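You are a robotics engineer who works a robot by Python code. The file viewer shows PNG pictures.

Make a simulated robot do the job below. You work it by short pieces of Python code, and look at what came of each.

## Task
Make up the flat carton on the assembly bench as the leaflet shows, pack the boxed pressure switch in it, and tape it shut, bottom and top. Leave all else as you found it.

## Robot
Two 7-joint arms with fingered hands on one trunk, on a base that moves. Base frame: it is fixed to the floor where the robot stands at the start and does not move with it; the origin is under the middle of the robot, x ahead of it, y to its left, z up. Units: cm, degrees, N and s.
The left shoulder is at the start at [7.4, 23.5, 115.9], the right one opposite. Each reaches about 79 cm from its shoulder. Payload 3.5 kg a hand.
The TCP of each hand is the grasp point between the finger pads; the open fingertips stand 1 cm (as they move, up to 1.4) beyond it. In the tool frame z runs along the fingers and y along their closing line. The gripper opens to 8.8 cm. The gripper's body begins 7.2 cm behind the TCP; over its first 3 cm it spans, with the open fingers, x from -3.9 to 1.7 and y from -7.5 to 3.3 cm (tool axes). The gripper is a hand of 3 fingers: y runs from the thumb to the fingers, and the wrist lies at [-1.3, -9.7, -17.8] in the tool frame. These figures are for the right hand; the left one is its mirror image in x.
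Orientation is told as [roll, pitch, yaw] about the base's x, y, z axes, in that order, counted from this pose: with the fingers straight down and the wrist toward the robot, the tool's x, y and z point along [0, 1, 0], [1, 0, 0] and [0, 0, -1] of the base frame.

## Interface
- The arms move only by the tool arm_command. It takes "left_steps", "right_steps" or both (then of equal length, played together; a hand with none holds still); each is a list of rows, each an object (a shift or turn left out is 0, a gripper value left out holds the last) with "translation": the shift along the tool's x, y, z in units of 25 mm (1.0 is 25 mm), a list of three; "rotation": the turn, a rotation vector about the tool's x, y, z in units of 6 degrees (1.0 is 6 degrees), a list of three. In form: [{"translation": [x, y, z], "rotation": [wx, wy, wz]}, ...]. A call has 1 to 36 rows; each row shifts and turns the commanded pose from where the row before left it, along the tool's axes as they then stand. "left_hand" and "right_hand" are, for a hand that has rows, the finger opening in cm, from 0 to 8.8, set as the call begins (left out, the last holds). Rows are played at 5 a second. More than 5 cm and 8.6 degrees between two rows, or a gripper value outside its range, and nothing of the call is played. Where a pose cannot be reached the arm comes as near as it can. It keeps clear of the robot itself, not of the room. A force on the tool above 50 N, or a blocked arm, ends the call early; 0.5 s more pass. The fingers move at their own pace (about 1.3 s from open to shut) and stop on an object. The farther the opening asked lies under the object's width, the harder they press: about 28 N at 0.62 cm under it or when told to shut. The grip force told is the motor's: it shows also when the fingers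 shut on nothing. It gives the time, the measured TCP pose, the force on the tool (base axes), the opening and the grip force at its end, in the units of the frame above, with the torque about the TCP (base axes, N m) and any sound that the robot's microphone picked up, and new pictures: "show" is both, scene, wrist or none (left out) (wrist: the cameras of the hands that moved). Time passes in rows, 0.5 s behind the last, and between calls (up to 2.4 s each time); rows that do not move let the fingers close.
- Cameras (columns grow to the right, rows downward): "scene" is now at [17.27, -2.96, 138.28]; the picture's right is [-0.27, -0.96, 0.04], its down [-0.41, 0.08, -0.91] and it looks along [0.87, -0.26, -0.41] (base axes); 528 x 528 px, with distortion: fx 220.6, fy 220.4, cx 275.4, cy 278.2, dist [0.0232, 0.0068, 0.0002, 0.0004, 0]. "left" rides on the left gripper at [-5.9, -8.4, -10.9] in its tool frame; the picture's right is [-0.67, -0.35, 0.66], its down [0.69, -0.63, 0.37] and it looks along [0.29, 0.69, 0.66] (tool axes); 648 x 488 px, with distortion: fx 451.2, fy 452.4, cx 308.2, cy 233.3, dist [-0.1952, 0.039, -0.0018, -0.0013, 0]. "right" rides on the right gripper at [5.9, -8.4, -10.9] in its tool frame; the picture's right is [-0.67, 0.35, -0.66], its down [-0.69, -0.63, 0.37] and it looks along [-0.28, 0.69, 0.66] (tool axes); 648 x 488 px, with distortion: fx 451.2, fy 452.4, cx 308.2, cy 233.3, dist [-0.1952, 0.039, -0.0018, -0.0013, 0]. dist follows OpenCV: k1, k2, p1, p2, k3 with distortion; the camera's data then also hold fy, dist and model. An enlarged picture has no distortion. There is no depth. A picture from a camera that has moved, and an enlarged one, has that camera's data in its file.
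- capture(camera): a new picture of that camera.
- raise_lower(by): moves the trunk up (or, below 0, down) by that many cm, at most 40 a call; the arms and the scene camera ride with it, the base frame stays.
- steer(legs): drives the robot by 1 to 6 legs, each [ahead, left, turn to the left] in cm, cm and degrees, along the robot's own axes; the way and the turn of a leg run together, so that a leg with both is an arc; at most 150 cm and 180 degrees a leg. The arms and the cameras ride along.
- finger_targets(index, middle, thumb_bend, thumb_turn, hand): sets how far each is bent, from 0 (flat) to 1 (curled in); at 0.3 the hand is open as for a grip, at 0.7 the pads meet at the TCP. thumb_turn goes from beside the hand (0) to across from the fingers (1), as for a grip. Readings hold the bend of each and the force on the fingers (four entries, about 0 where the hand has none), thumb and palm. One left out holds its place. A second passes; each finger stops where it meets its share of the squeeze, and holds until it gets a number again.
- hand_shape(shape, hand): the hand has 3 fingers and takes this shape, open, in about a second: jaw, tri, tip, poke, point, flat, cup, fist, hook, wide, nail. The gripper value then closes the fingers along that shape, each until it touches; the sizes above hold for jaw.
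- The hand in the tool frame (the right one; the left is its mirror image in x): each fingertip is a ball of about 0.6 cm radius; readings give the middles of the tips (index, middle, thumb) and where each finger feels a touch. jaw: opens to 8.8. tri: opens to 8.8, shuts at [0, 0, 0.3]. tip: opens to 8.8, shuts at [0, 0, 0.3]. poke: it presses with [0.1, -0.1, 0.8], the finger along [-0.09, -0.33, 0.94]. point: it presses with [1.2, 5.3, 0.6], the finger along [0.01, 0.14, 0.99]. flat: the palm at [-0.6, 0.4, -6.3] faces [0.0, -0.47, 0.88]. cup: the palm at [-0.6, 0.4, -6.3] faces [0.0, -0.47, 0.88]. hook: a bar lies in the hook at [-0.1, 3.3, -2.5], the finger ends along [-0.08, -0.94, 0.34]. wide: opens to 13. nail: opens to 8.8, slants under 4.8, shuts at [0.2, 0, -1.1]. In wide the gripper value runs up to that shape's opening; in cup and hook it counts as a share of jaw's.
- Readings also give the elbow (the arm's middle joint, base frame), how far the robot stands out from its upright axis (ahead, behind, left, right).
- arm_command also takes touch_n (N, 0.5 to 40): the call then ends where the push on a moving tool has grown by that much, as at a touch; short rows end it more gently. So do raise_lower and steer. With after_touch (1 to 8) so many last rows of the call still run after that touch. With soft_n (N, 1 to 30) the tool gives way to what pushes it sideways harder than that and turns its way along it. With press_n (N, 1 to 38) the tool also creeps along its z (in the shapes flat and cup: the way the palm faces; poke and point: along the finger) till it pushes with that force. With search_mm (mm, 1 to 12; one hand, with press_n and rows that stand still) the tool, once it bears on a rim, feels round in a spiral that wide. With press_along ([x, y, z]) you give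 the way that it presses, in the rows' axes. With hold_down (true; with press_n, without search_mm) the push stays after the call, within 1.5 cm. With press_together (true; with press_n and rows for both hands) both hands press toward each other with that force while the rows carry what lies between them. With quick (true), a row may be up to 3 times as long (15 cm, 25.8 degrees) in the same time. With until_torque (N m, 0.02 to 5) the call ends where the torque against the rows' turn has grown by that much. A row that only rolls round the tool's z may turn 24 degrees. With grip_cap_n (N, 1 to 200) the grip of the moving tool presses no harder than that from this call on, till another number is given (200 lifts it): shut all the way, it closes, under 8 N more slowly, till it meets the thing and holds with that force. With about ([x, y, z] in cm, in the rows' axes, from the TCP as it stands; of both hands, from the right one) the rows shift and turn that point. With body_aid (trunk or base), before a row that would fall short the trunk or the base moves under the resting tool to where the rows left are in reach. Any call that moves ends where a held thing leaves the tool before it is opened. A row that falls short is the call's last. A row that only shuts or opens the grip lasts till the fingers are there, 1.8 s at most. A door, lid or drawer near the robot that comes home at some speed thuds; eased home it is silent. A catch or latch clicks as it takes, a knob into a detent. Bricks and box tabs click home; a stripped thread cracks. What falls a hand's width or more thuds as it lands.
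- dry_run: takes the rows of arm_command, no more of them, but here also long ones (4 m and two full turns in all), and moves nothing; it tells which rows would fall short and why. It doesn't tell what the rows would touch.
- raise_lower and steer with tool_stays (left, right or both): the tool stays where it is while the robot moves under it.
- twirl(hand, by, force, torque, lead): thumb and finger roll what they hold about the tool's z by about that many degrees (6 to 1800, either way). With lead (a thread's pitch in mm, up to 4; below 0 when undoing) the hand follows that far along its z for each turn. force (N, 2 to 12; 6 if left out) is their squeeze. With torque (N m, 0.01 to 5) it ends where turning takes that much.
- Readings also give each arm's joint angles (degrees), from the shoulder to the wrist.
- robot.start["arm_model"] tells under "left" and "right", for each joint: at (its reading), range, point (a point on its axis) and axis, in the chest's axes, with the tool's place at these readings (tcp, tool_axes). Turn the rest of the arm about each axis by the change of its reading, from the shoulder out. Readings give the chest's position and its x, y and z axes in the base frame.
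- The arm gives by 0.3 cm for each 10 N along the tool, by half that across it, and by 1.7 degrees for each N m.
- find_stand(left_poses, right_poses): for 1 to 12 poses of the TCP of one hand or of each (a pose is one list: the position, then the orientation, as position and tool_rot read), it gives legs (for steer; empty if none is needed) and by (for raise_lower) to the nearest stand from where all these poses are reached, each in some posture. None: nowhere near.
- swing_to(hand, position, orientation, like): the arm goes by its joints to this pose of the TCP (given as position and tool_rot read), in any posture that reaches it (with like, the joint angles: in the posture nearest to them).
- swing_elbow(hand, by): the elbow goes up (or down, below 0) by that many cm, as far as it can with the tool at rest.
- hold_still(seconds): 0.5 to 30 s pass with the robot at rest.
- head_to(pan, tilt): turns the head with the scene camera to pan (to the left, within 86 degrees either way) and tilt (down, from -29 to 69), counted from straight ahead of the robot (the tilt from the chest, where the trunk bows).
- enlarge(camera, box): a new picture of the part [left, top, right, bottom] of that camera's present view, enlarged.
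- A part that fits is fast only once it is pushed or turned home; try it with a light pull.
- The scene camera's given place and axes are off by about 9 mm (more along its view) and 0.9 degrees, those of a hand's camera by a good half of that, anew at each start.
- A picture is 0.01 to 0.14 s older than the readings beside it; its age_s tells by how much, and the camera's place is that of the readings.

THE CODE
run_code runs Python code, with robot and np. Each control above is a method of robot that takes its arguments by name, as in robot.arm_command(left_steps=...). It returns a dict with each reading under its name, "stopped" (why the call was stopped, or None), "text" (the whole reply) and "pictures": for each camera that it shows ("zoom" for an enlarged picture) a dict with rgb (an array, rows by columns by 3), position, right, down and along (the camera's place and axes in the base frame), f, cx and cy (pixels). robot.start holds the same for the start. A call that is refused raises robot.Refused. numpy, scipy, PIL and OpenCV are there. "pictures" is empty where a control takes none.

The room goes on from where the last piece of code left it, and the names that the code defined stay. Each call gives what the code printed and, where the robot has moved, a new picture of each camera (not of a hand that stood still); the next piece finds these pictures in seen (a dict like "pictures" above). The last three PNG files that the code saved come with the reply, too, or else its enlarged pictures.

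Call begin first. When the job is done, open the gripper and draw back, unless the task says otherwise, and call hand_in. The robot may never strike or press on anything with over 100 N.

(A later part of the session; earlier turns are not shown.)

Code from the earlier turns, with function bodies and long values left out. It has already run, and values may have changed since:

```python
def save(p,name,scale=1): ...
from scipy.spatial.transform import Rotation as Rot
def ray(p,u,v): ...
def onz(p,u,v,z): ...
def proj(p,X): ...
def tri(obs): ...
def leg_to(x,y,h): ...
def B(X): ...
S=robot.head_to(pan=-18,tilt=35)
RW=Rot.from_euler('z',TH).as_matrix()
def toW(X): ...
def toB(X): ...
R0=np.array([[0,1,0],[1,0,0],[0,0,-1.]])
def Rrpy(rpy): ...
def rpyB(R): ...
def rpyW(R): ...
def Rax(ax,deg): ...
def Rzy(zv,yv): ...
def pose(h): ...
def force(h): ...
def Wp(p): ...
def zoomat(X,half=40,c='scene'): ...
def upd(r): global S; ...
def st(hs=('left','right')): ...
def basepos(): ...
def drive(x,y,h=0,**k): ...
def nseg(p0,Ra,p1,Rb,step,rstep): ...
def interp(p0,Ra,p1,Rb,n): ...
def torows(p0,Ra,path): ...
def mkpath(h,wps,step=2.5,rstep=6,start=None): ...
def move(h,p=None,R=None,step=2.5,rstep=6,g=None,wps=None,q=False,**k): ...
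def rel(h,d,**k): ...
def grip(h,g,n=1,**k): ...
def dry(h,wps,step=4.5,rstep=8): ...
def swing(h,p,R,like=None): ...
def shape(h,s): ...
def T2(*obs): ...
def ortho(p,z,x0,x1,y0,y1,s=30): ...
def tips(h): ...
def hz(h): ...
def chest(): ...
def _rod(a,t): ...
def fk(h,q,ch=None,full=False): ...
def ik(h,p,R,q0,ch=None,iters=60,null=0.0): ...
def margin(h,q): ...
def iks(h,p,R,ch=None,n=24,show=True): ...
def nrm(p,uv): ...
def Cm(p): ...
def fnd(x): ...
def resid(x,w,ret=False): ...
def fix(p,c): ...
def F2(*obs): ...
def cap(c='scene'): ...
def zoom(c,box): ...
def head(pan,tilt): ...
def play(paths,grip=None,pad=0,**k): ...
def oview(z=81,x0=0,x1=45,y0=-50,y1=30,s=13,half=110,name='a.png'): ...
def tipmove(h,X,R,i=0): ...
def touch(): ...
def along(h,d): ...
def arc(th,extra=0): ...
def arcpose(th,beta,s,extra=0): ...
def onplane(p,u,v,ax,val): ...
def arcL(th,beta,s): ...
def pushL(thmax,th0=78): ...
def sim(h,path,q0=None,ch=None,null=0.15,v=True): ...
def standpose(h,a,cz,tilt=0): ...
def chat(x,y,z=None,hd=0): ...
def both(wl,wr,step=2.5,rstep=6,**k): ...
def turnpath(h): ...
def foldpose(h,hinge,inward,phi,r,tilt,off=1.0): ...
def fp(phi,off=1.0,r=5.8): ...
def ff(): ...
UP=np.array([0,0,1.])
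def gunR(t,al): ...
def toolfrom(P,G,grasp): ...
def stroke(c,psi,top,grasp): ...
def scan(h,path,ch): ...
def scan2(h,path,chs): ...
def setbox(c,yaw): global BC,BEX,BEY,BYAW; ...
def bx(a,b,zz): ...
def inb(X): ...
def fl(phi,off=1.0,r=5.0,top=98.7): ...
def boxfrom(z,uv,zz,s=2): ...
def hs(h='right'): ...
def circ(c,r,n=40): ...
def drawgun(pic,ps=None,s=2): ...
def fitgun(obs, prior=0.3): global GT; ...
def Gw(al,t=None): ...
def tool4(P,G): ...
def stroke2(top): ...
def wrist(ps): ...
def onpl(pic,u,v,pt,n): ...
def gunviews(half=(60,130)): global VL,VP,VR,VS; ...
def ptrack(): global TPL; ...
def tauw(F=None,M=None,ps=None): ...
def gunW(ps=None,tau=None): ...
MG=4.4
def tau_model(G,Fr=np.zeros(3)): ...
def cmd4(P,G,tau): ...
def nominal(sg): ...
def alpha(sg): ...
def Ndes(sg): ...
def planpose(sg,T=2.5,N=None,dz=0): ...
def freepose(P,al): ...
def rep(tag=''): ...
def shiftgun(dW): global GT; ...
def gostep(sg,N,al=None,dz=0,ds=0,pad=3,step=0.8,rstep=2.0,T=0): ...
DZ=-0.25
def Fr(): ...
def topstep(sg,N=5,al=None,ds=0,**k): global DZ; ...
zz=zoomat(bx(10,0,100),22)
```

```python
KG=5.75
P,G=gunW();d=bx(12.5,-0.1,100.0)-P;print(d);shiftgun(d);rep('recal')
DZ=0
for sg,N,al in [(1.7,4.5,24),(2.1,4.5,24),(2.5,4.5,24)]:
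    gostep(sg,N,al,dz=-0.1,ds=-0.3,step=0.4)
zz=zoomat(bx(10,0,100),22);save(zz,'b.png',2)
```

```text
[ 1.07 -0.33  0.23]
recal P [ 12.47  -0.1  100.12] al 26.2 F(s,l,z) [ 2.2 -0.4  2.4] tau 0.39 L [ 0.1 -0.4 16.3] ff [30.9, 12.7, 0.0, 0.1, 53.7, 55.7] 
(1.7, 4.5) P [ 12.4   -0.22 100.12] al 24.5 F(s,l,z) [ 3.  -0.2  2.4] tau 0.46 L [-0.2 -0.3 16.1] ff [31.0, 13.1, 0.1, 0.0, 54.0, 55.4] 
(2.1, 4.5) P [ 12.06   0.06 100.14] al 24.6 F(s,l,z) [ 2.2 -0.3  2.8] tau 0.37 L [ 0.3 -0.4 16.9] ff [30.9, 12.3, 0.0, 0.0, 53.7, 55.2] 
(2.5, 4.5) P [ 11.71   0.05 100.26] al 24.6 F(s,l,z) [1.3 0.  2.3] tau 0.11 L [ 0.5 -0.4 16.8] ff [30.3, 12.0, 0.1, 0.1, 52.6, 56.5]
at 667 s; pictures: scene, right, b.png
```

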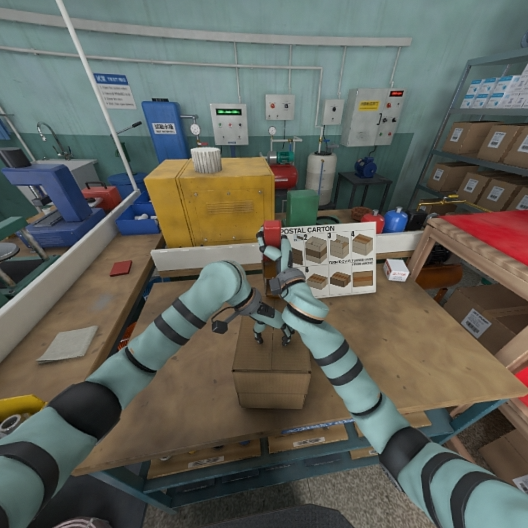

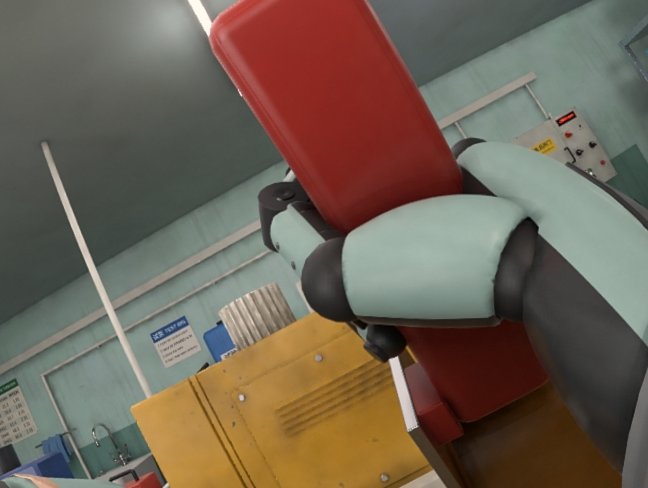

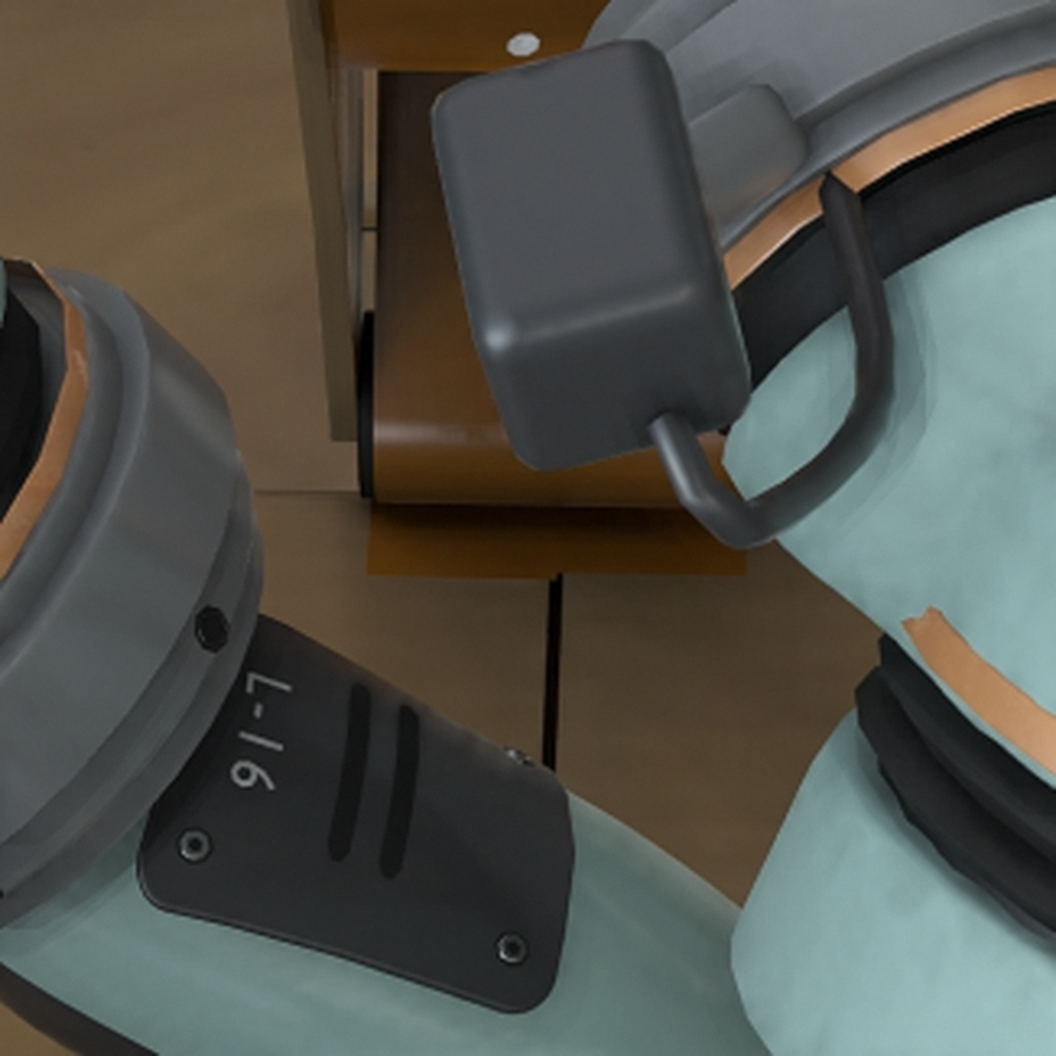

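```python
for sg,N,al in [(3.1,4.5,24),(3.7,4.5,24),(4.5,4.5,24)]:
    gostep(sg,N,al,dz=-0.05,ds=-0.3,step=0.4)
zz=zoomat(bx(10,0,100),22);save(zz,'b.png',2)
```

```text
(3.1, 4.5) P [ 11.35  -0.04 100.38] al 25.0 F(s,l,z) [ 0.7 -0.1  4. ] tau 0.11 L [ 1.   0.2 16.1] ff [30.2, 12.1, 0.0, 0.0, 52.8, 57.1] 
(3.7, 4.5) P [ 10.56  -0.04 100.35] al 25.0 F(s,l,z) [ 0.5 -0.3  5.4] tau 0.15 L [ 1.2 -0.2 15.6] ff [30.4, 12.9, 0.0, 0.0, 53.0, 57.3] 
(4.5, 4.5) P [  9.8    0.06 100.39] al 25.1 F(s,l,z) [0.2 0.1 4.9] tau 0.15 L [ 1.1  0.1 15. ] ff [30.4, 12.4, 0.1, 0.0, 52.5, 57.4]
at 670 s; pictures: scene, right, b.png
```

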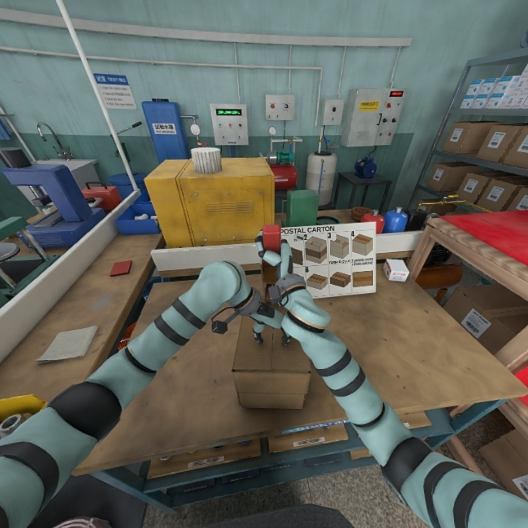

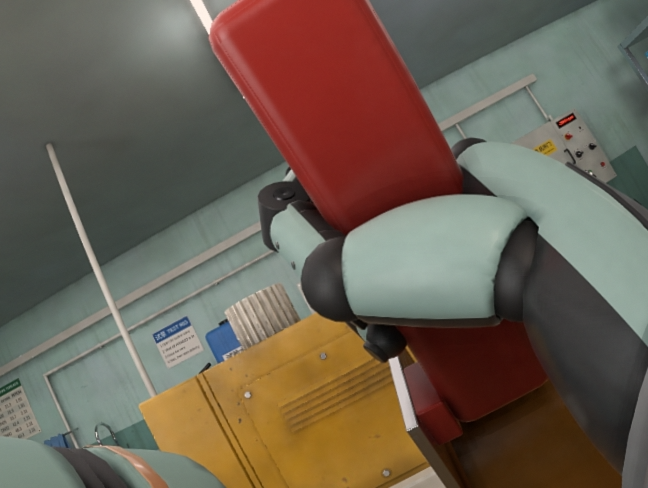

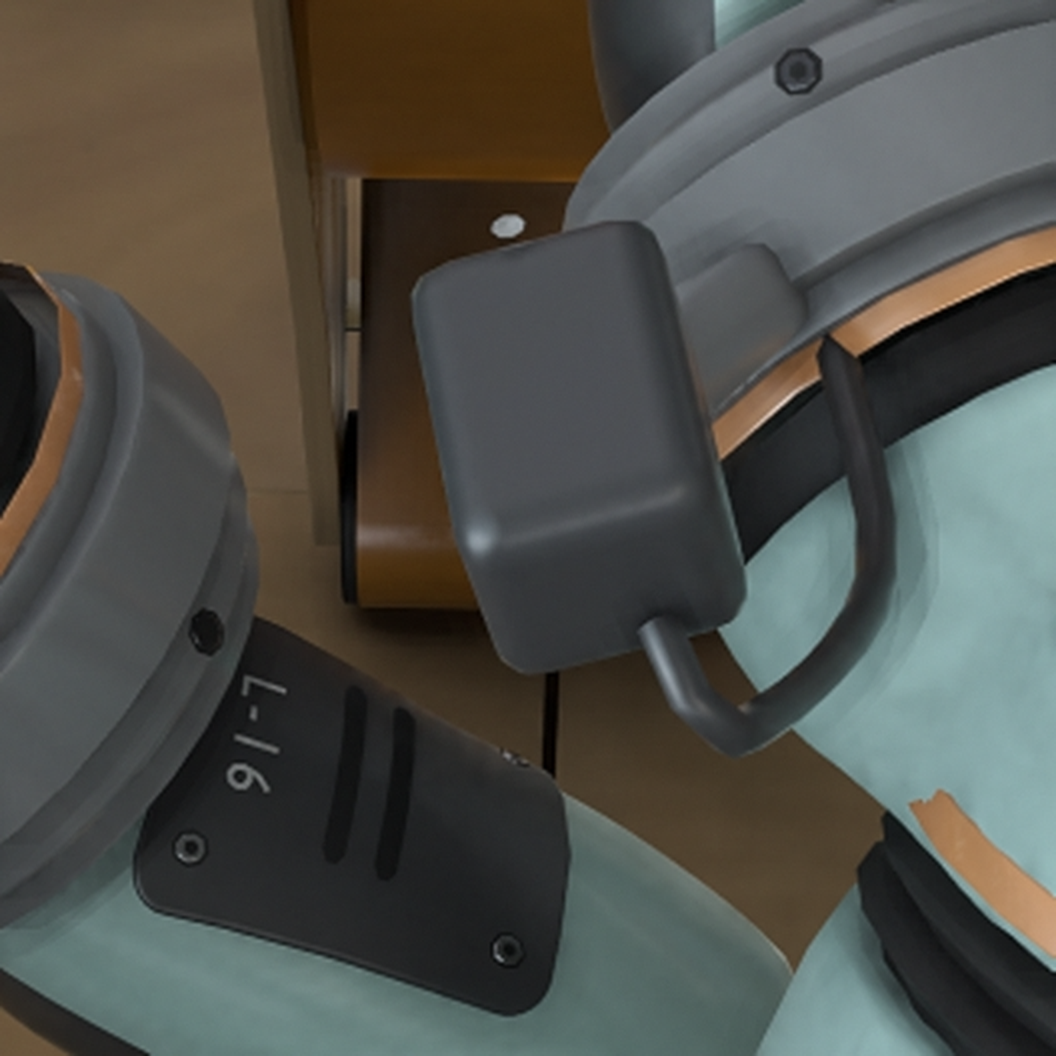

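```python
pl,Rl=pose('left')
print('left wrist',inb(pl+Rl@[1.3,-9.7,-17.8]),'palm',inb(pl+Rl@[0.6,0.4,-8]),'cam',inb(pl+Rl@[-5.9,-8.4,-10.9]),'elbow',inb(toW(S['left_elbow'])))
for sg in [4.5,7,10,13,16,20,24,26.1,28.6,33]:
    p,R=planpose(sg,T=0,N=4)
    print(sg,round(alpha(sg)),'roller',inb(nominal(sg)[0]).round(1),'tcp',inb(p).round(1),'wrist',inb(p+R@[-1.3,-9.7,-17.8]).round(1),'cam',inb(p+R@[5.9,-8.4,-10.9]).round(1))
print(S['right_joint angles'],inb(toW(S['right_elbow'])))
```

```text
left wrist [ -3.52   9.72 117.6 ] palm [ -4.22  -0.43 107.85] cam [-10.7    8.4  110.69] elbow [-24.14  27.32 108.21]
4.5 20 roller [  9.8   0.  100.3] tcp [  7.2   4.4 121.3] wrist [ -8.6  -6.5 114.5] cam [ -7.1   0.  122. ]
7 23 roller [  7.3  -0.  100.3] tcp [  3.6   4.4 121.2] wrist [-11.8  -6.5 113.6] cam [-10.8   0.  121.1]
10 25 roller [  4.3  -0.  100.3] tcp [ -0.2   4.4 121. ] wrist [-15.3  -6.5 112.9] cam [-14.5   0.  120.5]
13 27 roller [  1.3   0.  100.3] tcp [ -3.8   4.4 120.9] wrist [-18.7  -6.5 112.4] cam [-18.1   0.  120. ]
16 29 roller [ -1.7  -0.  100.3] tcp [ -7.4   4.4 120.7] wrist [-22.   -6.5 111.8] cam [-21.7   0.  119.4]
20 35 roller [ -5.7  -0.  100.3] tcp [-13.4   4.4 120. ] wrist [-27.2  -6.5 109.8] cam [-27.5   0.  117.4]
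24 45 roller [ -9.7  -0.  100.3] tcp [-20.7   4.4 118.3] wrist [-32.7  -6.5 106. ] cam [-34.2   0.  113.5]
26.1 50 roller [-11.8   0.  100.3] tcp [-24.4   4.4 117.2] wrist [-35.3  -6.5 103.9] cam [-37.5   0.  111.3]
28.6 58 roller [-13.4   0.   98.7] tcp [-28.6   4.4 114.1] wrist [-34.4  -6.5  98. ] cam [-38.9   0.  104.2]
33 60 roller [-13.4   0.   94.3] tcp [-29.    4.4 109.2] wrist [-34.4  -6.5  93. ] cam [-39.1   0.   99. ]
[27.9, 7.3, -20.7, 110.0, -26.9, -27.9, 119.9] [-27.37 -23.18  98.3 ]
at 670 s; pictures: none, as the robot has not moved
```

```python
LAT=-0.2;DZ=-0.05
for sg,N in [(5.5,5.5),(6.5,6.5),(7.4,8)]:
    topstep(sg,N,24,ds=-0.3,step=0.5)
save(zoomat(bx(5,0,101),60),'b.png',2);save(cap('left'),'c.png',1)
```

```text
(5.5, 5.5) P [  9.13  -0.13 100.41] al 25.5 F(s,l,z) [0.  0.  5.9] tau 0.21 L [ 1.4 -0.5 16.1] ff [30.9, 13.5, 0.1, 0.0, 52.5, 57.3] 
   DZ -0.0
(6.5, 6.5) P [  8.17  -0.19 100.55] al 25.5 F(s,l,z) [0.5 0.2 6.9] tau 0.32 L [ 1.4 -0.6 15.5] ff [31.1, 13.3, 0.0, 0.0, 53.5, 57.1] 
   DZ 0.05
(7.4, 8) P [  7.07  -0.4  100.53] al 25.6 F(s,l,z) [ 0.7 -0.3  7.2] tau 0.38 L [ 1.5 -0.  15. ] ff [31.0, 13.5, 0.0, 0.1, 53.7, 57.0] 
   DZ -0.04
at 675 s; pictures: scene, right, b.png, c.png
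```

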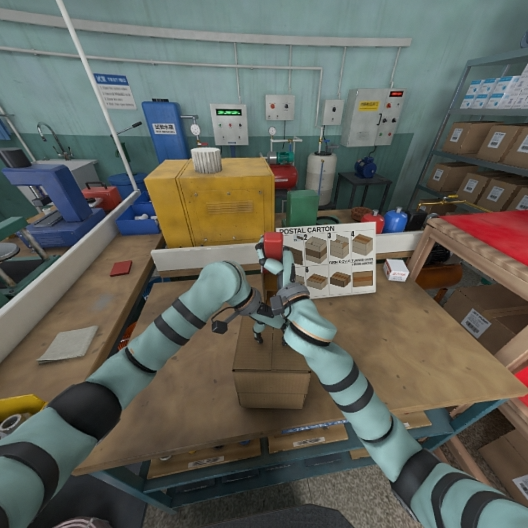

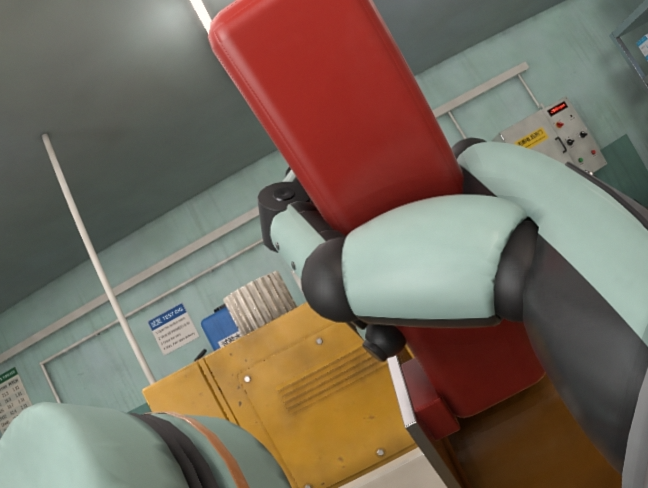

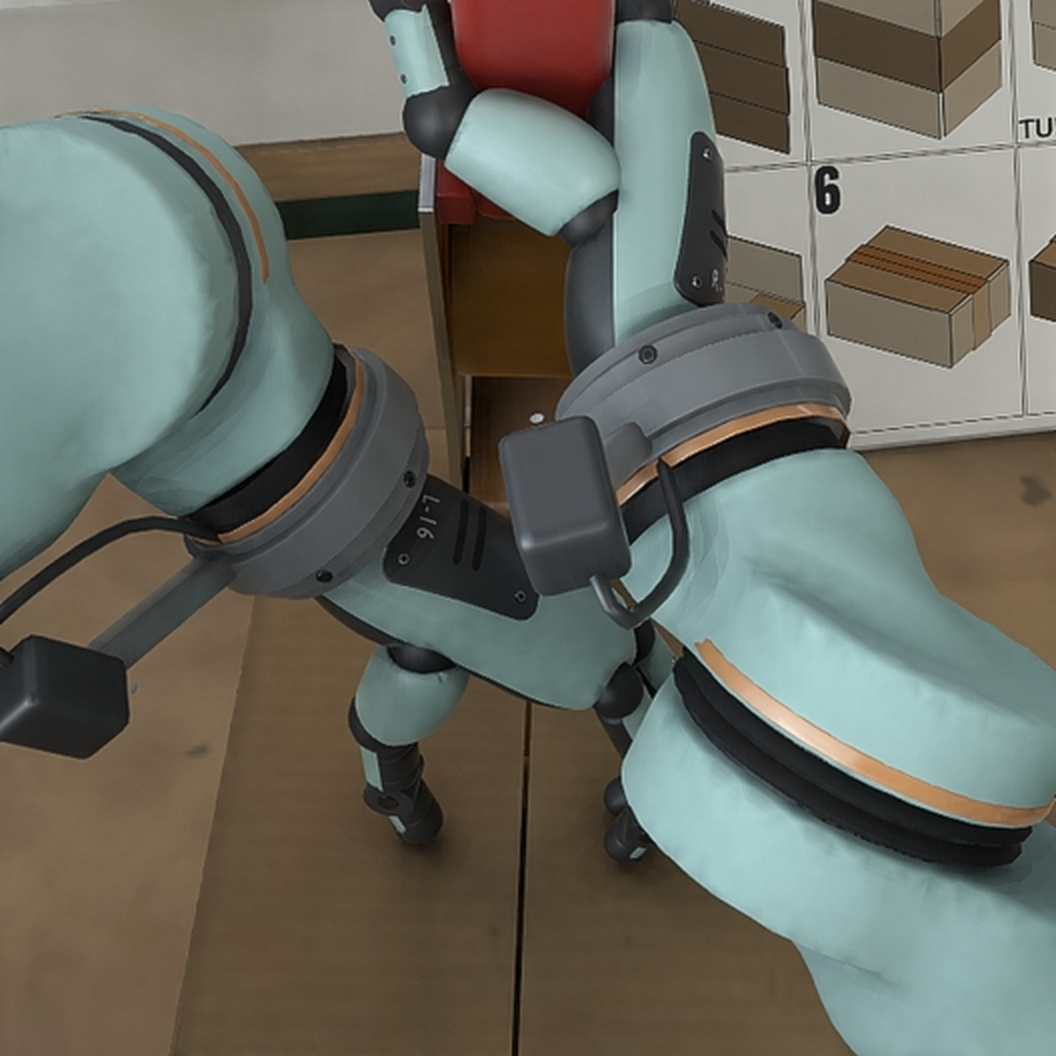

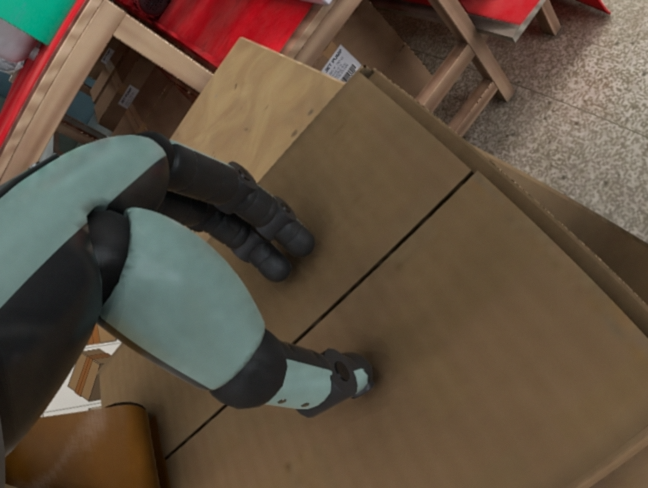

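```python
rel('left',[0,0,0.4],step=0.2,pad=3,q=True);rep()
rel('left',[0,0,0.8],step=0.3,pad=3,q=True);rep();st('left')
save(zoomat(bx(-3,0,99),70),'b.png',2)
```

```text
P [  7.07  -0.34 100.54] al 25.5 F(s,l,z) [ 0.5 -0.2  6.9] tau 0.39 L [0.9 0.7 6.2] ff [30.9, 12.8, 0.1, 0.0, 54.1, 56.6] 
 P [  7.01  -0.34 100.51] al 25.3 F(s,l,z) [ 0.4 -0.2  7.6] tau 0.36 L [-0.1  0.2  0. ] ff [30.9, 12.8, 0.0, 0.1, 54.0, 56.7] 
left p [ 12.28  12.06 100.47] rpy [  0.1  -0.1 -99.5] F [-0.28  0.73  0.8 ] M [0.03 0.02 0.  ] w 4.39 gf 0.0 elb [ -2.  42. 109.]
at 678 s; pictures: scene, left, b.png
```

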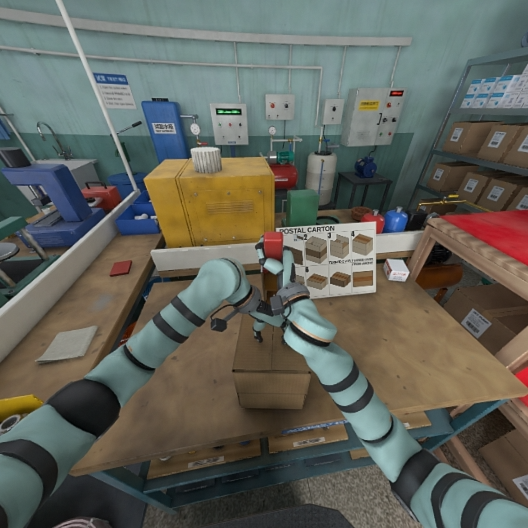

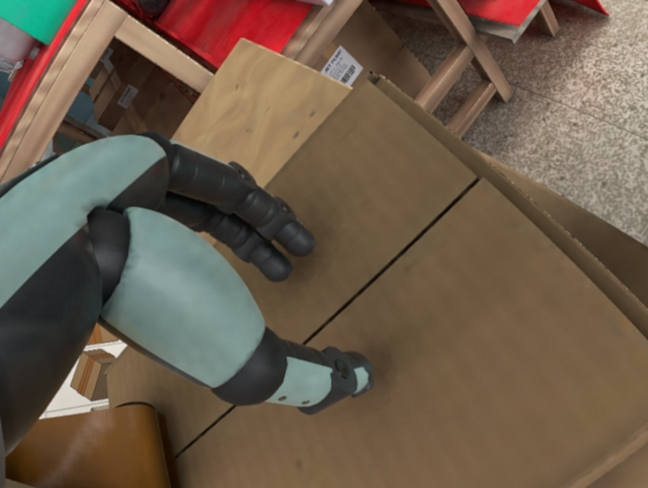

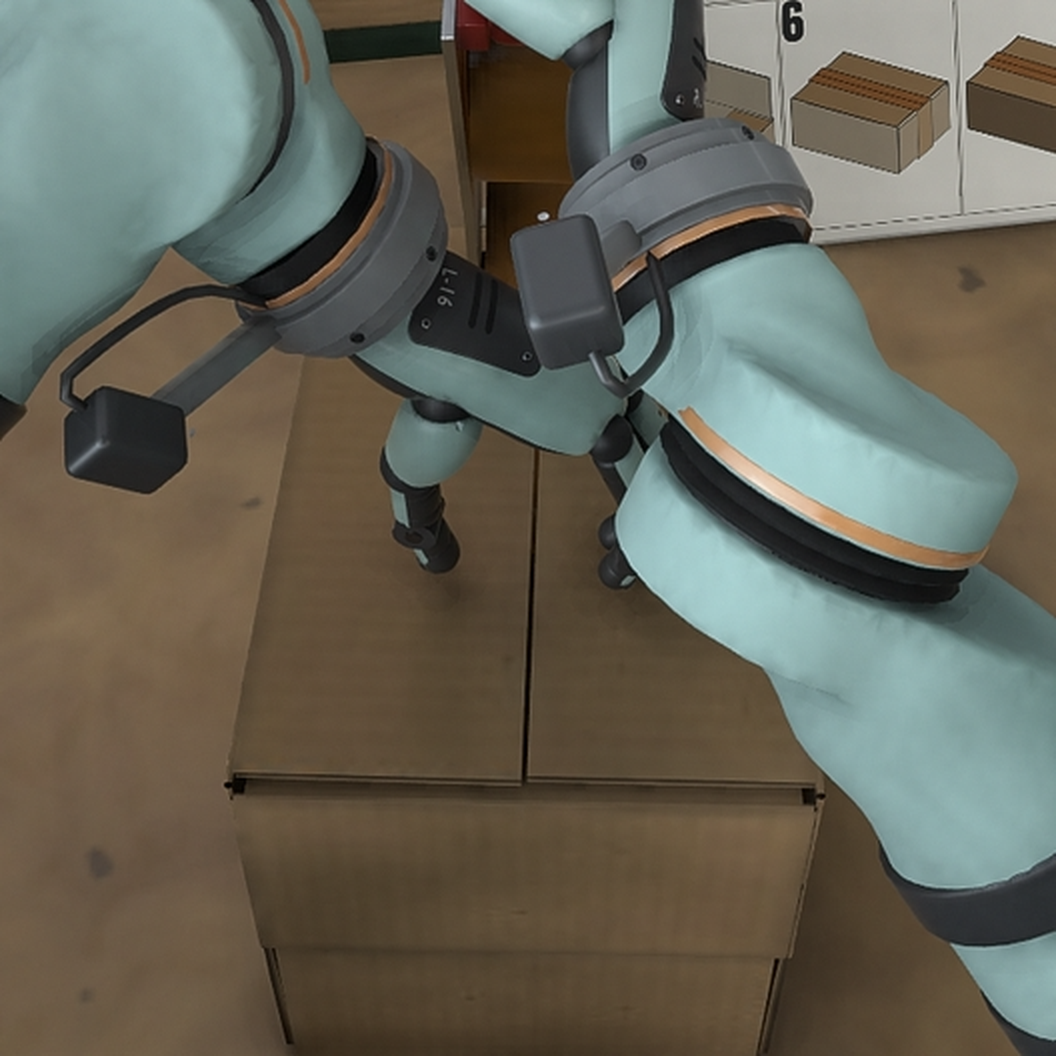

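```python
RH=Rax('z',BYAW-90)@R0
RH2=Rot.from_rotvec(np.radians(-25)*BEX).as_matrix()@RH
print(RH2[:,2])
move('left',wps=[(bx(-5,1,101.2),RH),(bx(-5,7,101.8),RH)],q=True)
move('left',bx(-2,7.0,101.5),RH2,g=0.3,pad=4);print(inb(tips('left')));rep()
```

```text
[-0.07 -0.42 -0.91]
left p [ 16.2   18.7  101.58] rpy [  0.3 -25.  -99.3] F [-0.35 -0.09 -0.6 ] M [-0.03 -0.02  0.04] w 0.26 gf 0.0 elb [ -5.  46. 105.]
[[ -2.37   6.35 101.64]
 [ -0.99   6.36 101.61]
 [ -1.85   7.74 100.98]]
 P [  6.92  -0.39 100.55] al 24.9 F(s,l,z) [ 0.1 -0.7  9.2] tau 0.34 L [-0.1  0.1  0.2] ff [31.0, 12.9, 0.1, 0.0, 54.2, 56.9]
at 682 s; pictures: scene, left
```

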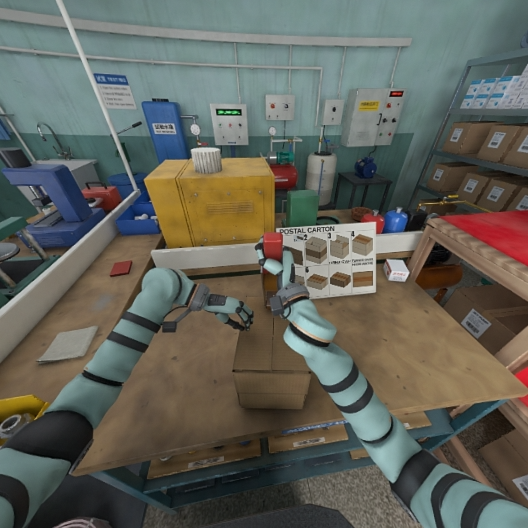

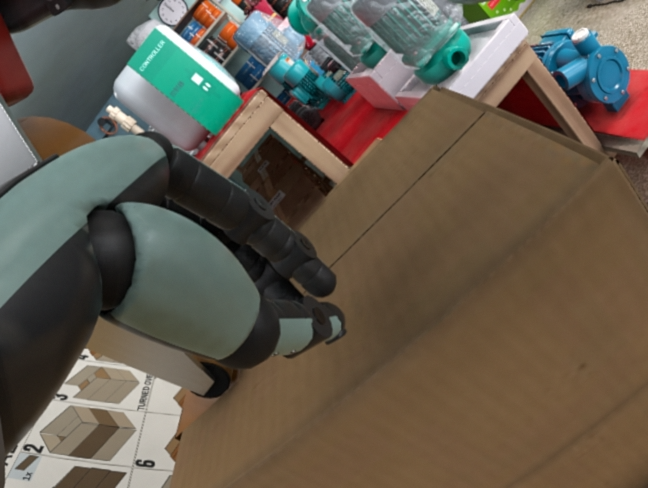

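```python
cl=np.array([-5.9,-8.4,-10.9]);best=[]
T_=bx(12,0,97)
q0=S['left_joint angles']
for cs in [16,18,20,22]:
  for cy in [22,27]:
    for yaw in [0,-15,-30]:
      for tl in [15,30]:
        R=Rax('z',yaw)@Rot.from_rotvec(np.radians(-tl)*BEX).as_matrix()@RH
        C=bx(cs,cy,106);p=C-R@cl
        d=R.T@(T_-C);d/=np.linalg.norm(d)
        x,y,zc=d@[-0.67,-0.35,0.66],d@[0.69,-0.63,0.37],d@[0.29,0.69,0.66]
        q,e,ps=ik('left',p,R,np.array(q0,float),None,40,0.1)
        if e<0.3: print(cs,cy,yaw,tl,'uv',round(308+451*x/zc),round(233+451*y/zc),'tcp',inb(p).round(1),'m',round(margin('left',q)))
```

```text
at 682 s; pictures: none, as the robot has not moved
```

```python
res=[]
for cs in [14,15.5,17,19]:
  for cy in [20,26]:
    for yaw in [-20,0,20,40]:
      for tl in [25,45]:
        R=Rax('z',yaw)@Rot.from_rotvec(np.radians(-tl)*BEX).as_matrix()@RH
        C=bx(cs,cy,106);p=C-R@cl
        d=R.T@(T_-C);d/=np.linalg.norm(d)
        x,y,zc=d@[-0.67,-0.35,0.66],d@[0.69,-0.63,0.37],d@[0.29,0.69,0.66]
        q,e,ps=ik('left',p,R,np.array(q0,float),None,40,0.1)
        res.append((round(e,1),cs,cy,yaw,tl,round(308+451*x/zc),round(233+451*y/zc),inb(p).round(1)))
res.sort(key=lambda r:r[0])
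for r in res[:12]: print(r)
zz=zoomat(bx(10,0,99.5),70,'left');save(zz,'a.png',1.5)
```

```text
(np.float64(9.9), 14, 20, 40, 25, 941, -180, array([26.4, 14.4, 99.7]))
(np.float64(10.3), 14, 20, 40, 45, 1264, -74, array([ 27.3,  13.3, 104.2]))
(np.float64(10.3), 14, 26, 40, 25, 882, -236, array([26.4, 20.4, 99.7]))
(np.float64(10.9), 14, 26, 40, 45, 1141, -121, array([ 27.3,  19.3, 104.2]))
(np.float64(11.3), 14, 20, 20, 25, 630, 13, array([23.7, 10.5, 99.7]))
(np.float64(11.6), 14, 20, 20, 45, 811, 141, array([ 24.2,   9.2, 104.2]))
(np.float64(11.6), 14, 26, 20, 25, 586, -20, array([23.7, 16.5, 99.7]))
(np.float64(11.7), 15.5, 20, 40, 25, 1052, -247, array([27.9, 14.4, 99.7]))
(np.float64(12.1), 14, 26, 20, 45, 747, 106, array([ 24.2,  15.2, 104.2]))
(np.float64(12.1), 15.5, 26, 40, 25, 963, -293, array([27.9, 20.4, 99.7]))
(np.float64(12.3), 15.5, 20, 40, 45, 1450, -159, array([ 28.8,  13.3, 104.2]))
(np.float64(12.4), 14, 20, 0, 25, 470, 138, array([19.9,  7.8, 99.7]))
at 682 s; pictures: a.png
```

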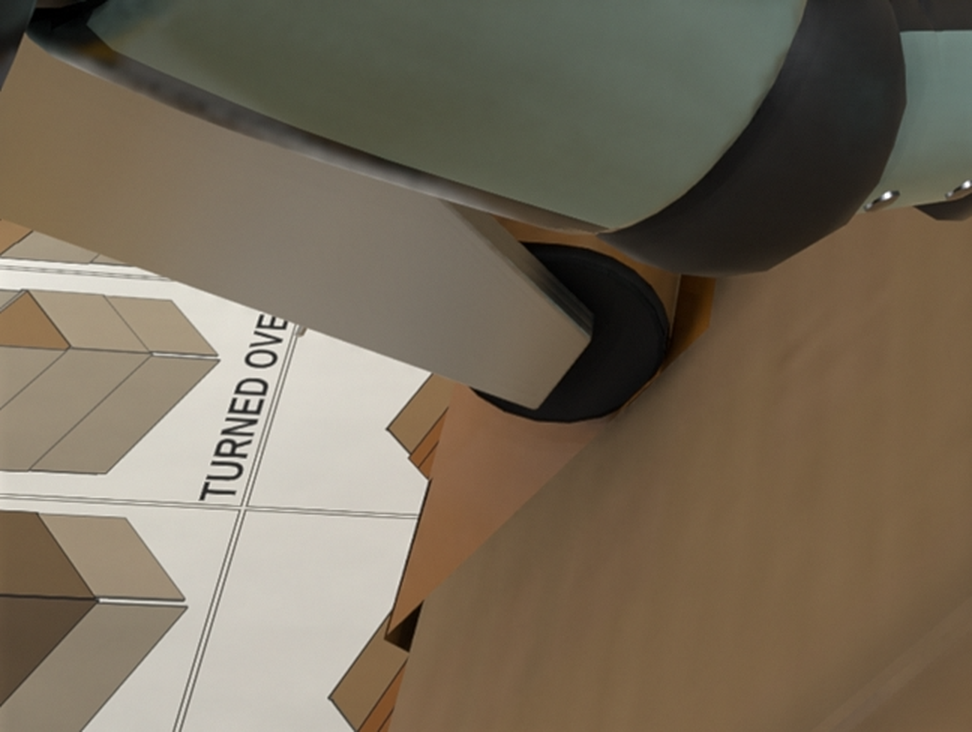

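```python
print(basepos(),chest()[0])
for bxy in [(-42,20),(-45,21),(-48,21),(-50,22)]:
    ch=chat(*bxy);print(bxy)
    # base move with tool fixed
    q=np.array(S['right_joint angles'],float);b0=basepos()
    for f in np.linspace(0,1,8):
        q,e,ps=ik('right',*pose('right'),q,chat(b0[0]+(bxy[0]-b0[0])*f,b0[1]+(bxy[1]-b0[1])*f),20,.15)
    out=[]
    for sg in np.r_[np.arange(8,33.6,1.5)]:
        q,e,ps=ik('right',*planpose(sg,T=0,N=4),q,ch,20,.15);out.append((round(sg,1),round(e,1),round(margin('right',q)),ps[3].round(0).tolist(),q.round(0).tolist()))
    for o in out[::4]+[out[-1]]: print('  ',o)
    for s_ in [-4,-7]:
        q,e,ps=ik('left',bx(s_,6.5,100.2),RH2,np.array(q0,float),ch,40,.1);print('   left',s_,round(e,1),q.round(0))
```

```text
[-32.46  18.17  -0.2 ] [-33.31  18.11 124.41]
(-42, 20)
   (np.float64(8.0), np.float64(0.0), 22, [-21.0, -1.0, 100.0], [34.0, -1.0, -6.0, 95.0, -2.0, -13.0, 82.0])
   (np.float64(14.0), np.float64(0.0), 18, [-27.0, -0.0, 97.0], [22.0, -5.0, -12.0, 109.0, -4.0, -15.0, 78.0])
   (np.float64(20.0), np.float64(0.0), 16, [-34.0, 1.0, 95.0], [8.0, -7.0, -20.0, 121.0, -11.0, -7.0, 73.0])
   (np.float64(26.0), np.float64(0.0), 19, [-43.0, -2.0, 94.0], [-8.0, 0.0, -33.0, 125.0, -2.0, 20.0, 39.0])
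   (np.float64(32.0), np.float64(0.0), 37, [-37.0, -11.0, 95.0], [3.0, 18.0, -47.0, 107.0, -0.0, 65.0, 6.0])
   (np.float64(33.5), np.float64(0.0), 40, [-36.0, -12.0, 95.0], [4.0, 19.0, -49.0, 104.0, -1.0, 70.0, 2.0])
   left -4 0.0 [  64.    7.   -7.   37.  113. -105.  -50.]
   left -7 0.0 [  56.   12.  -17.   55.  119. -100.  -42.]
(-45, 21)
   (np.float64(8.0), np.float64(0.0), 24, [-22.0, -1.0, 101.0], [38.0, 1.0, -4.0, 87.0, 3.0, -9.0, 77.0])
   (np.float64(14.0), np.float64(0.0), 20, [-27.0, 0.0, 98.0], [27.0, -3.0, -8.0, 103.0, 3.0, -12.0, 72.0])
   (np.float64(20.0), np.float64(0.0), 18, [-34.0, 1.0, 95.0], [13.0, -5.0, -16.0, 116.0, -3.0, -6.0, 68.0])
   (np.float64(26.0), np.float64(0.0), 22, [-43.0, -2.0, 94.0], [-3.0, 1.0, -29.0, 122.0, 4.0, 20.0, 38.0])
   (np.float64(32.0), np.float64(0.0), 40, [-38.0, -11.0, 95.0], [6.0, 18.0, -44.0, 104.0, 2.0, 66.0, 8.0])
   (np.float64(33.5), np.float64(0.0), 42, [-37.0, -11.0, 95.0], [8.0, 19.0, -46.0, 101.0, 1.0, 71.0, 5.0])
   left -4 1.5 [  79.    4.    6.    8.  102. -101.  -66.]
   left -7 0.0 [  65.    6.   -7.   36.  112. -104.  -50.]
(-48, 21)
   (np.float64(8.0), np.float64(0.0), 24, [-23.0, -1.0, 103.0], [44.0, 1.0, -3.0, 78.0, 6.0, -5.0, 73.0])
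   (np.float64(14.0), np.float64(0.0), 20, [-28.0, 1.0, 99.0], [32.0, -3.0, -6.0, 96.0, 8.0, -9.0, 66.0])
   (np.float64(20.0), np.float64(0.0), 18, [-35.0, 1.0, 96.0], [18.0, -5.0, -13.0, 110.0, 3.0, -4.0, 62.0])
   (np.float64(26.0), np.float64(0.0), 25, [-42.0, -3.0, 94.0], [3.0, 2.0, -27.0, 117.0, 10.0, 20.0, 34.0])
   (np.float64(32.0), np.float64(0.0), 41, [-38.0, -10.0, 96.0], [11.0, 18.0, -43.0, 99.0, 4.0, 67.0, 8.0])
   (np.float64(33.5), np.float64(0.0), 42, [-38.0, -10.0, 96.0], [12.0, 19.0, -45.0, 96.0, 3.0, 72.0, 6.0])
   left -4 4.4 [ 79.   5.  -2.   8. 108. -99. -66.]
   left -7 1.5 [  79.    5.    6.    8.  102. -101.  -66.]
(-50, 22)
   (np.float64(8.0), np.float64(0.0), 27, [-23.0, -0.0, 105.0], [47.0, 4.0, -3.0, 72.0, 10.0, -1.0, 70.0])
   (np.float64(14.0), np.float64(0.0), 22, [-29.0, 1.0, 100.0], [35.0, -1.0, -4.0, 91.0, 14.0, -7.0, 61.0])
   (np.float64(20.0), np.float64(0.0), 20, [-35.0, 1.0, 97.0], [21.0, -3.0, -11.0, 106.0, 10.0, -3.0, 57.0])
   (np.float64(26.0), np.float64(0.0), 28, [-42.0, -3.0, 94.0], [7.0, 5.0, -26.0, 114.0, 16.0, 21.0, 31.0])
   (np.float64(32.0), np.float64(0.0), 42, [-39.0, -10.0, 96.0], [14.0, 19.0, -42.0, 97.0, 6.0, 68.0, 9.0])
   (np.float64(33.5), np.float64(0.0), 42, [-39.0, -10.0, 96.0], [14.0, 19.0, -44.0, 93.0, 4.0, 73.0, 7.0])
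   left -4 6.5 [ 80.   4.  -4.   8. 109. -97. -67.]
   left -7 3.5 [ 79.   4.  -1.   8. 107. -99. -66.]
at 682 s; pictures: none, as the robot has not moved
```

```python
move('left',bx(-7,6.6,101.5),RH2,q=True)
drive(-45,21,tool_stays='both');rep();st()
print(S['right_joint angles'],S['left_joint angles'])
wps=[planpose(sg,T=0,N=4) for sg in np.arange(8.5,33.6,1.0)]
dry('right',wps)
save(zoomat(bx(0,0,99),70),'b.png',2)
```

```text
base [-44.89  20.96   0.  ] None
 P [  6.53  -0.22 100.25] al 24.7 F(s,l,z) [-0.1 -0.8  8. ] tau 0.31 L [ 1.  -0.2  0.1] ff [31.4, 13.5, 0.1, 0.1, 53.8, 57.0] 
left p [ 10.82  18.99 101.33] rpy [ -0.3 -24.8 -98.7] F [ 0.95 -0.33  0.1 ] M [ 0.03 -0.03  0.02] w 0.26 gf 0.1 elb [-13.  43. 113.]
right p [ 19.82  15.06 120.88] rpy [ 95.3 -27.4 -41.3] F [-0.26 -0.76  3.6 ] M [-0.21 -0.19  0.05] w 2.52 gf 77.9 elb [-21.  -5. 102.]
[40.1, 10.0, -13.8, 89.2, -24.4, -17.2, 120.4] [64.2, 10.0, -15.3, 42.0, 118.6, -101.3, -46.6]
every row is in reach
right fingertips at the last pose, as now bent (base frame): [[178.7, -30.4, 106.6], [179.8, -30.3, 106.2], [176.8, -30.8, 110.2]]
at 686 s; pictures: scene, left, b.png
```

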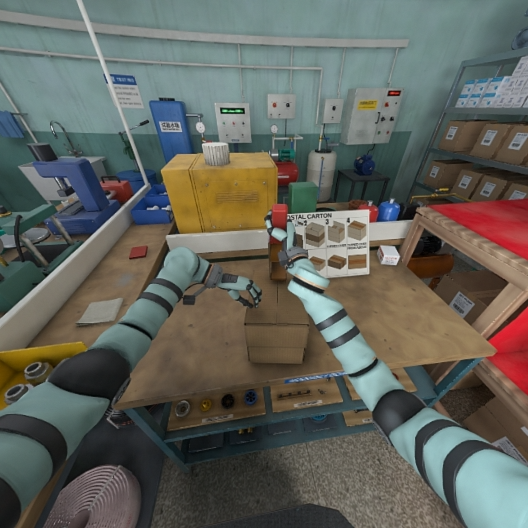

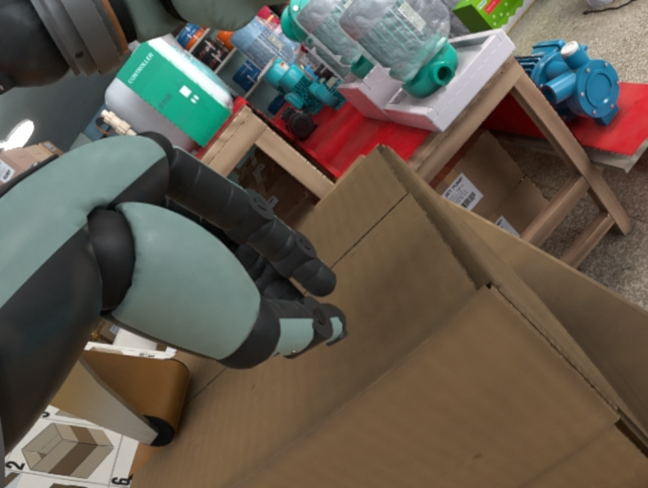

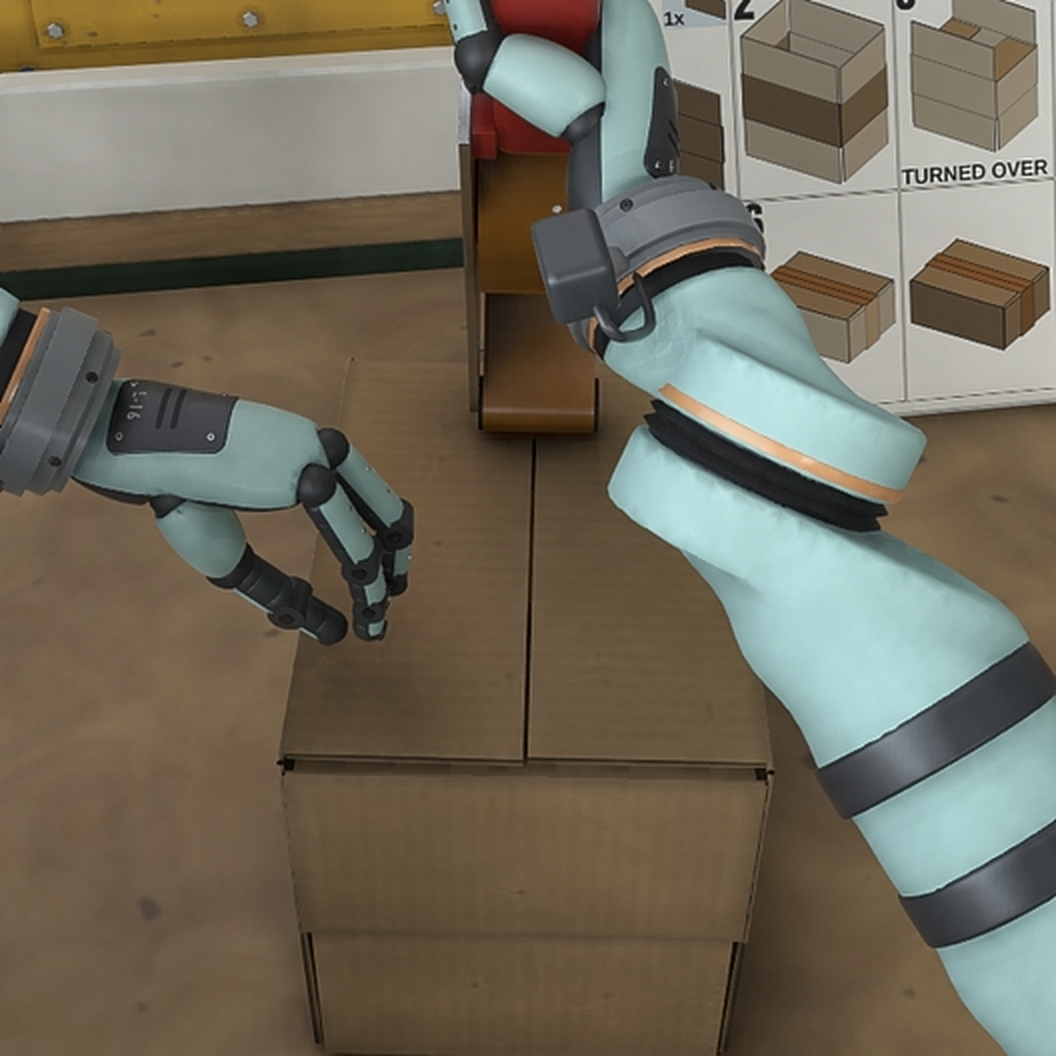

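```python
z=zoomat(bx(0,0,99),70)
for uv in [(526,760),(535,440),(282,755),(771,762),(352,359)]: print(uv,inb(onz(z,uv[0]/2,uv[1]/2,99.1)))
move('left',bx(-7,6.8,100.3),RH2,q=True,step=0.5)
upd(robot.arm_command(left_steps=[dict(translation=[0,0,0],rotation=[0,0,0])]*8,press_n=13,press_along=along('left',[0,0,-1]),hold_down=True));rep();print(inb(tips('left')))
LAT=-0.05;DZ=-0.3
for sg,N in [(9,6.5),(10.5,6),(12,6),(13.5,6),(15,6)]:
    topstep(sg,N,np.interp(sg,[8,18],[24,28]),ds=-0.3,step=0.5)
save(zoomat(bx(0,0,99),70),'b.png',2)
```

```text
(526, 760) [-11.82  -0.08  99.1 ]
(535, 440) [ 5.96 -0.12 99.1 ]
(282, 755) [-11.86   8.54  99.1 ]
(771, 762) [-11.64  -8.72  99.1 ]
(352, 359) [11.58  8.44 99.1 ]
 P [  6.21  -0.44 100.3 ] al 23.7 F(s,l,z) [ 0.3 -0.2  6. ] tau 0.20 L [ 0.7  1.5 10.7] ff [30.6, 12.6, 0.0, 0.0, 53.7, 57.3] 
[[ -7.52   5.95  99.99]
 [ -6.14   6.04 100.08]
 [ -7.05   7.2   99.76]]
(9, 6.5) P [  5.6   -0.   100.36] al 26.0 F(s,l,z) [ 0.4 -0.1  7.4] tau 0.31 L [ 0.3 -0.7 15. ] ff [31.1, 14.0, 0.0, 0.1, 54.0, 57.6] 
   DZ -0.2
(10.5, 6) P [  4.26  -0.01 100.24] al 27.1 F(s,l,z) [ 0.3 -0.1  7.2] tau 0.36 L [ 0.2  1.2 11.5] ff [31.4, 13.6, 0.0, 0.0, 55.2, 56.8] 
   DZ -0.05
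(12, 6) P [  1.89  -0.04 100.36] al 25.4 F(s,l,z) [0.8 0.3 5. ] tau 0.14 L [ 0.5  0.2 12.5] ff [30.5, 12.5, 0.0, 0.0, 53.7, 57.0] 
   DZ -0.18
(13.5, 6) P [  1.16  -0.19 100.43] al 28.0 F(s,l,z) [0.4 0.3 6.6] tau 0.34 L [ 1.1 -0.2 14.5] ff [31.2, 14.3, 0.0, 0.1, 54.2, 57.3] 
   DZ -0.1
(15, 6) P [  0.12   0.1  100.49] al 29.7 F(s,l,z) [ 0.4 -0.1  7.2] tau 0.46 L [ 0.2 -0.2 13.2] ff [31.6, 14.0, 0.1, 0.0, 55.0, 56.8] 
   DZ 0.07
at 699 s; pictures: scene, right, left, b.png
```

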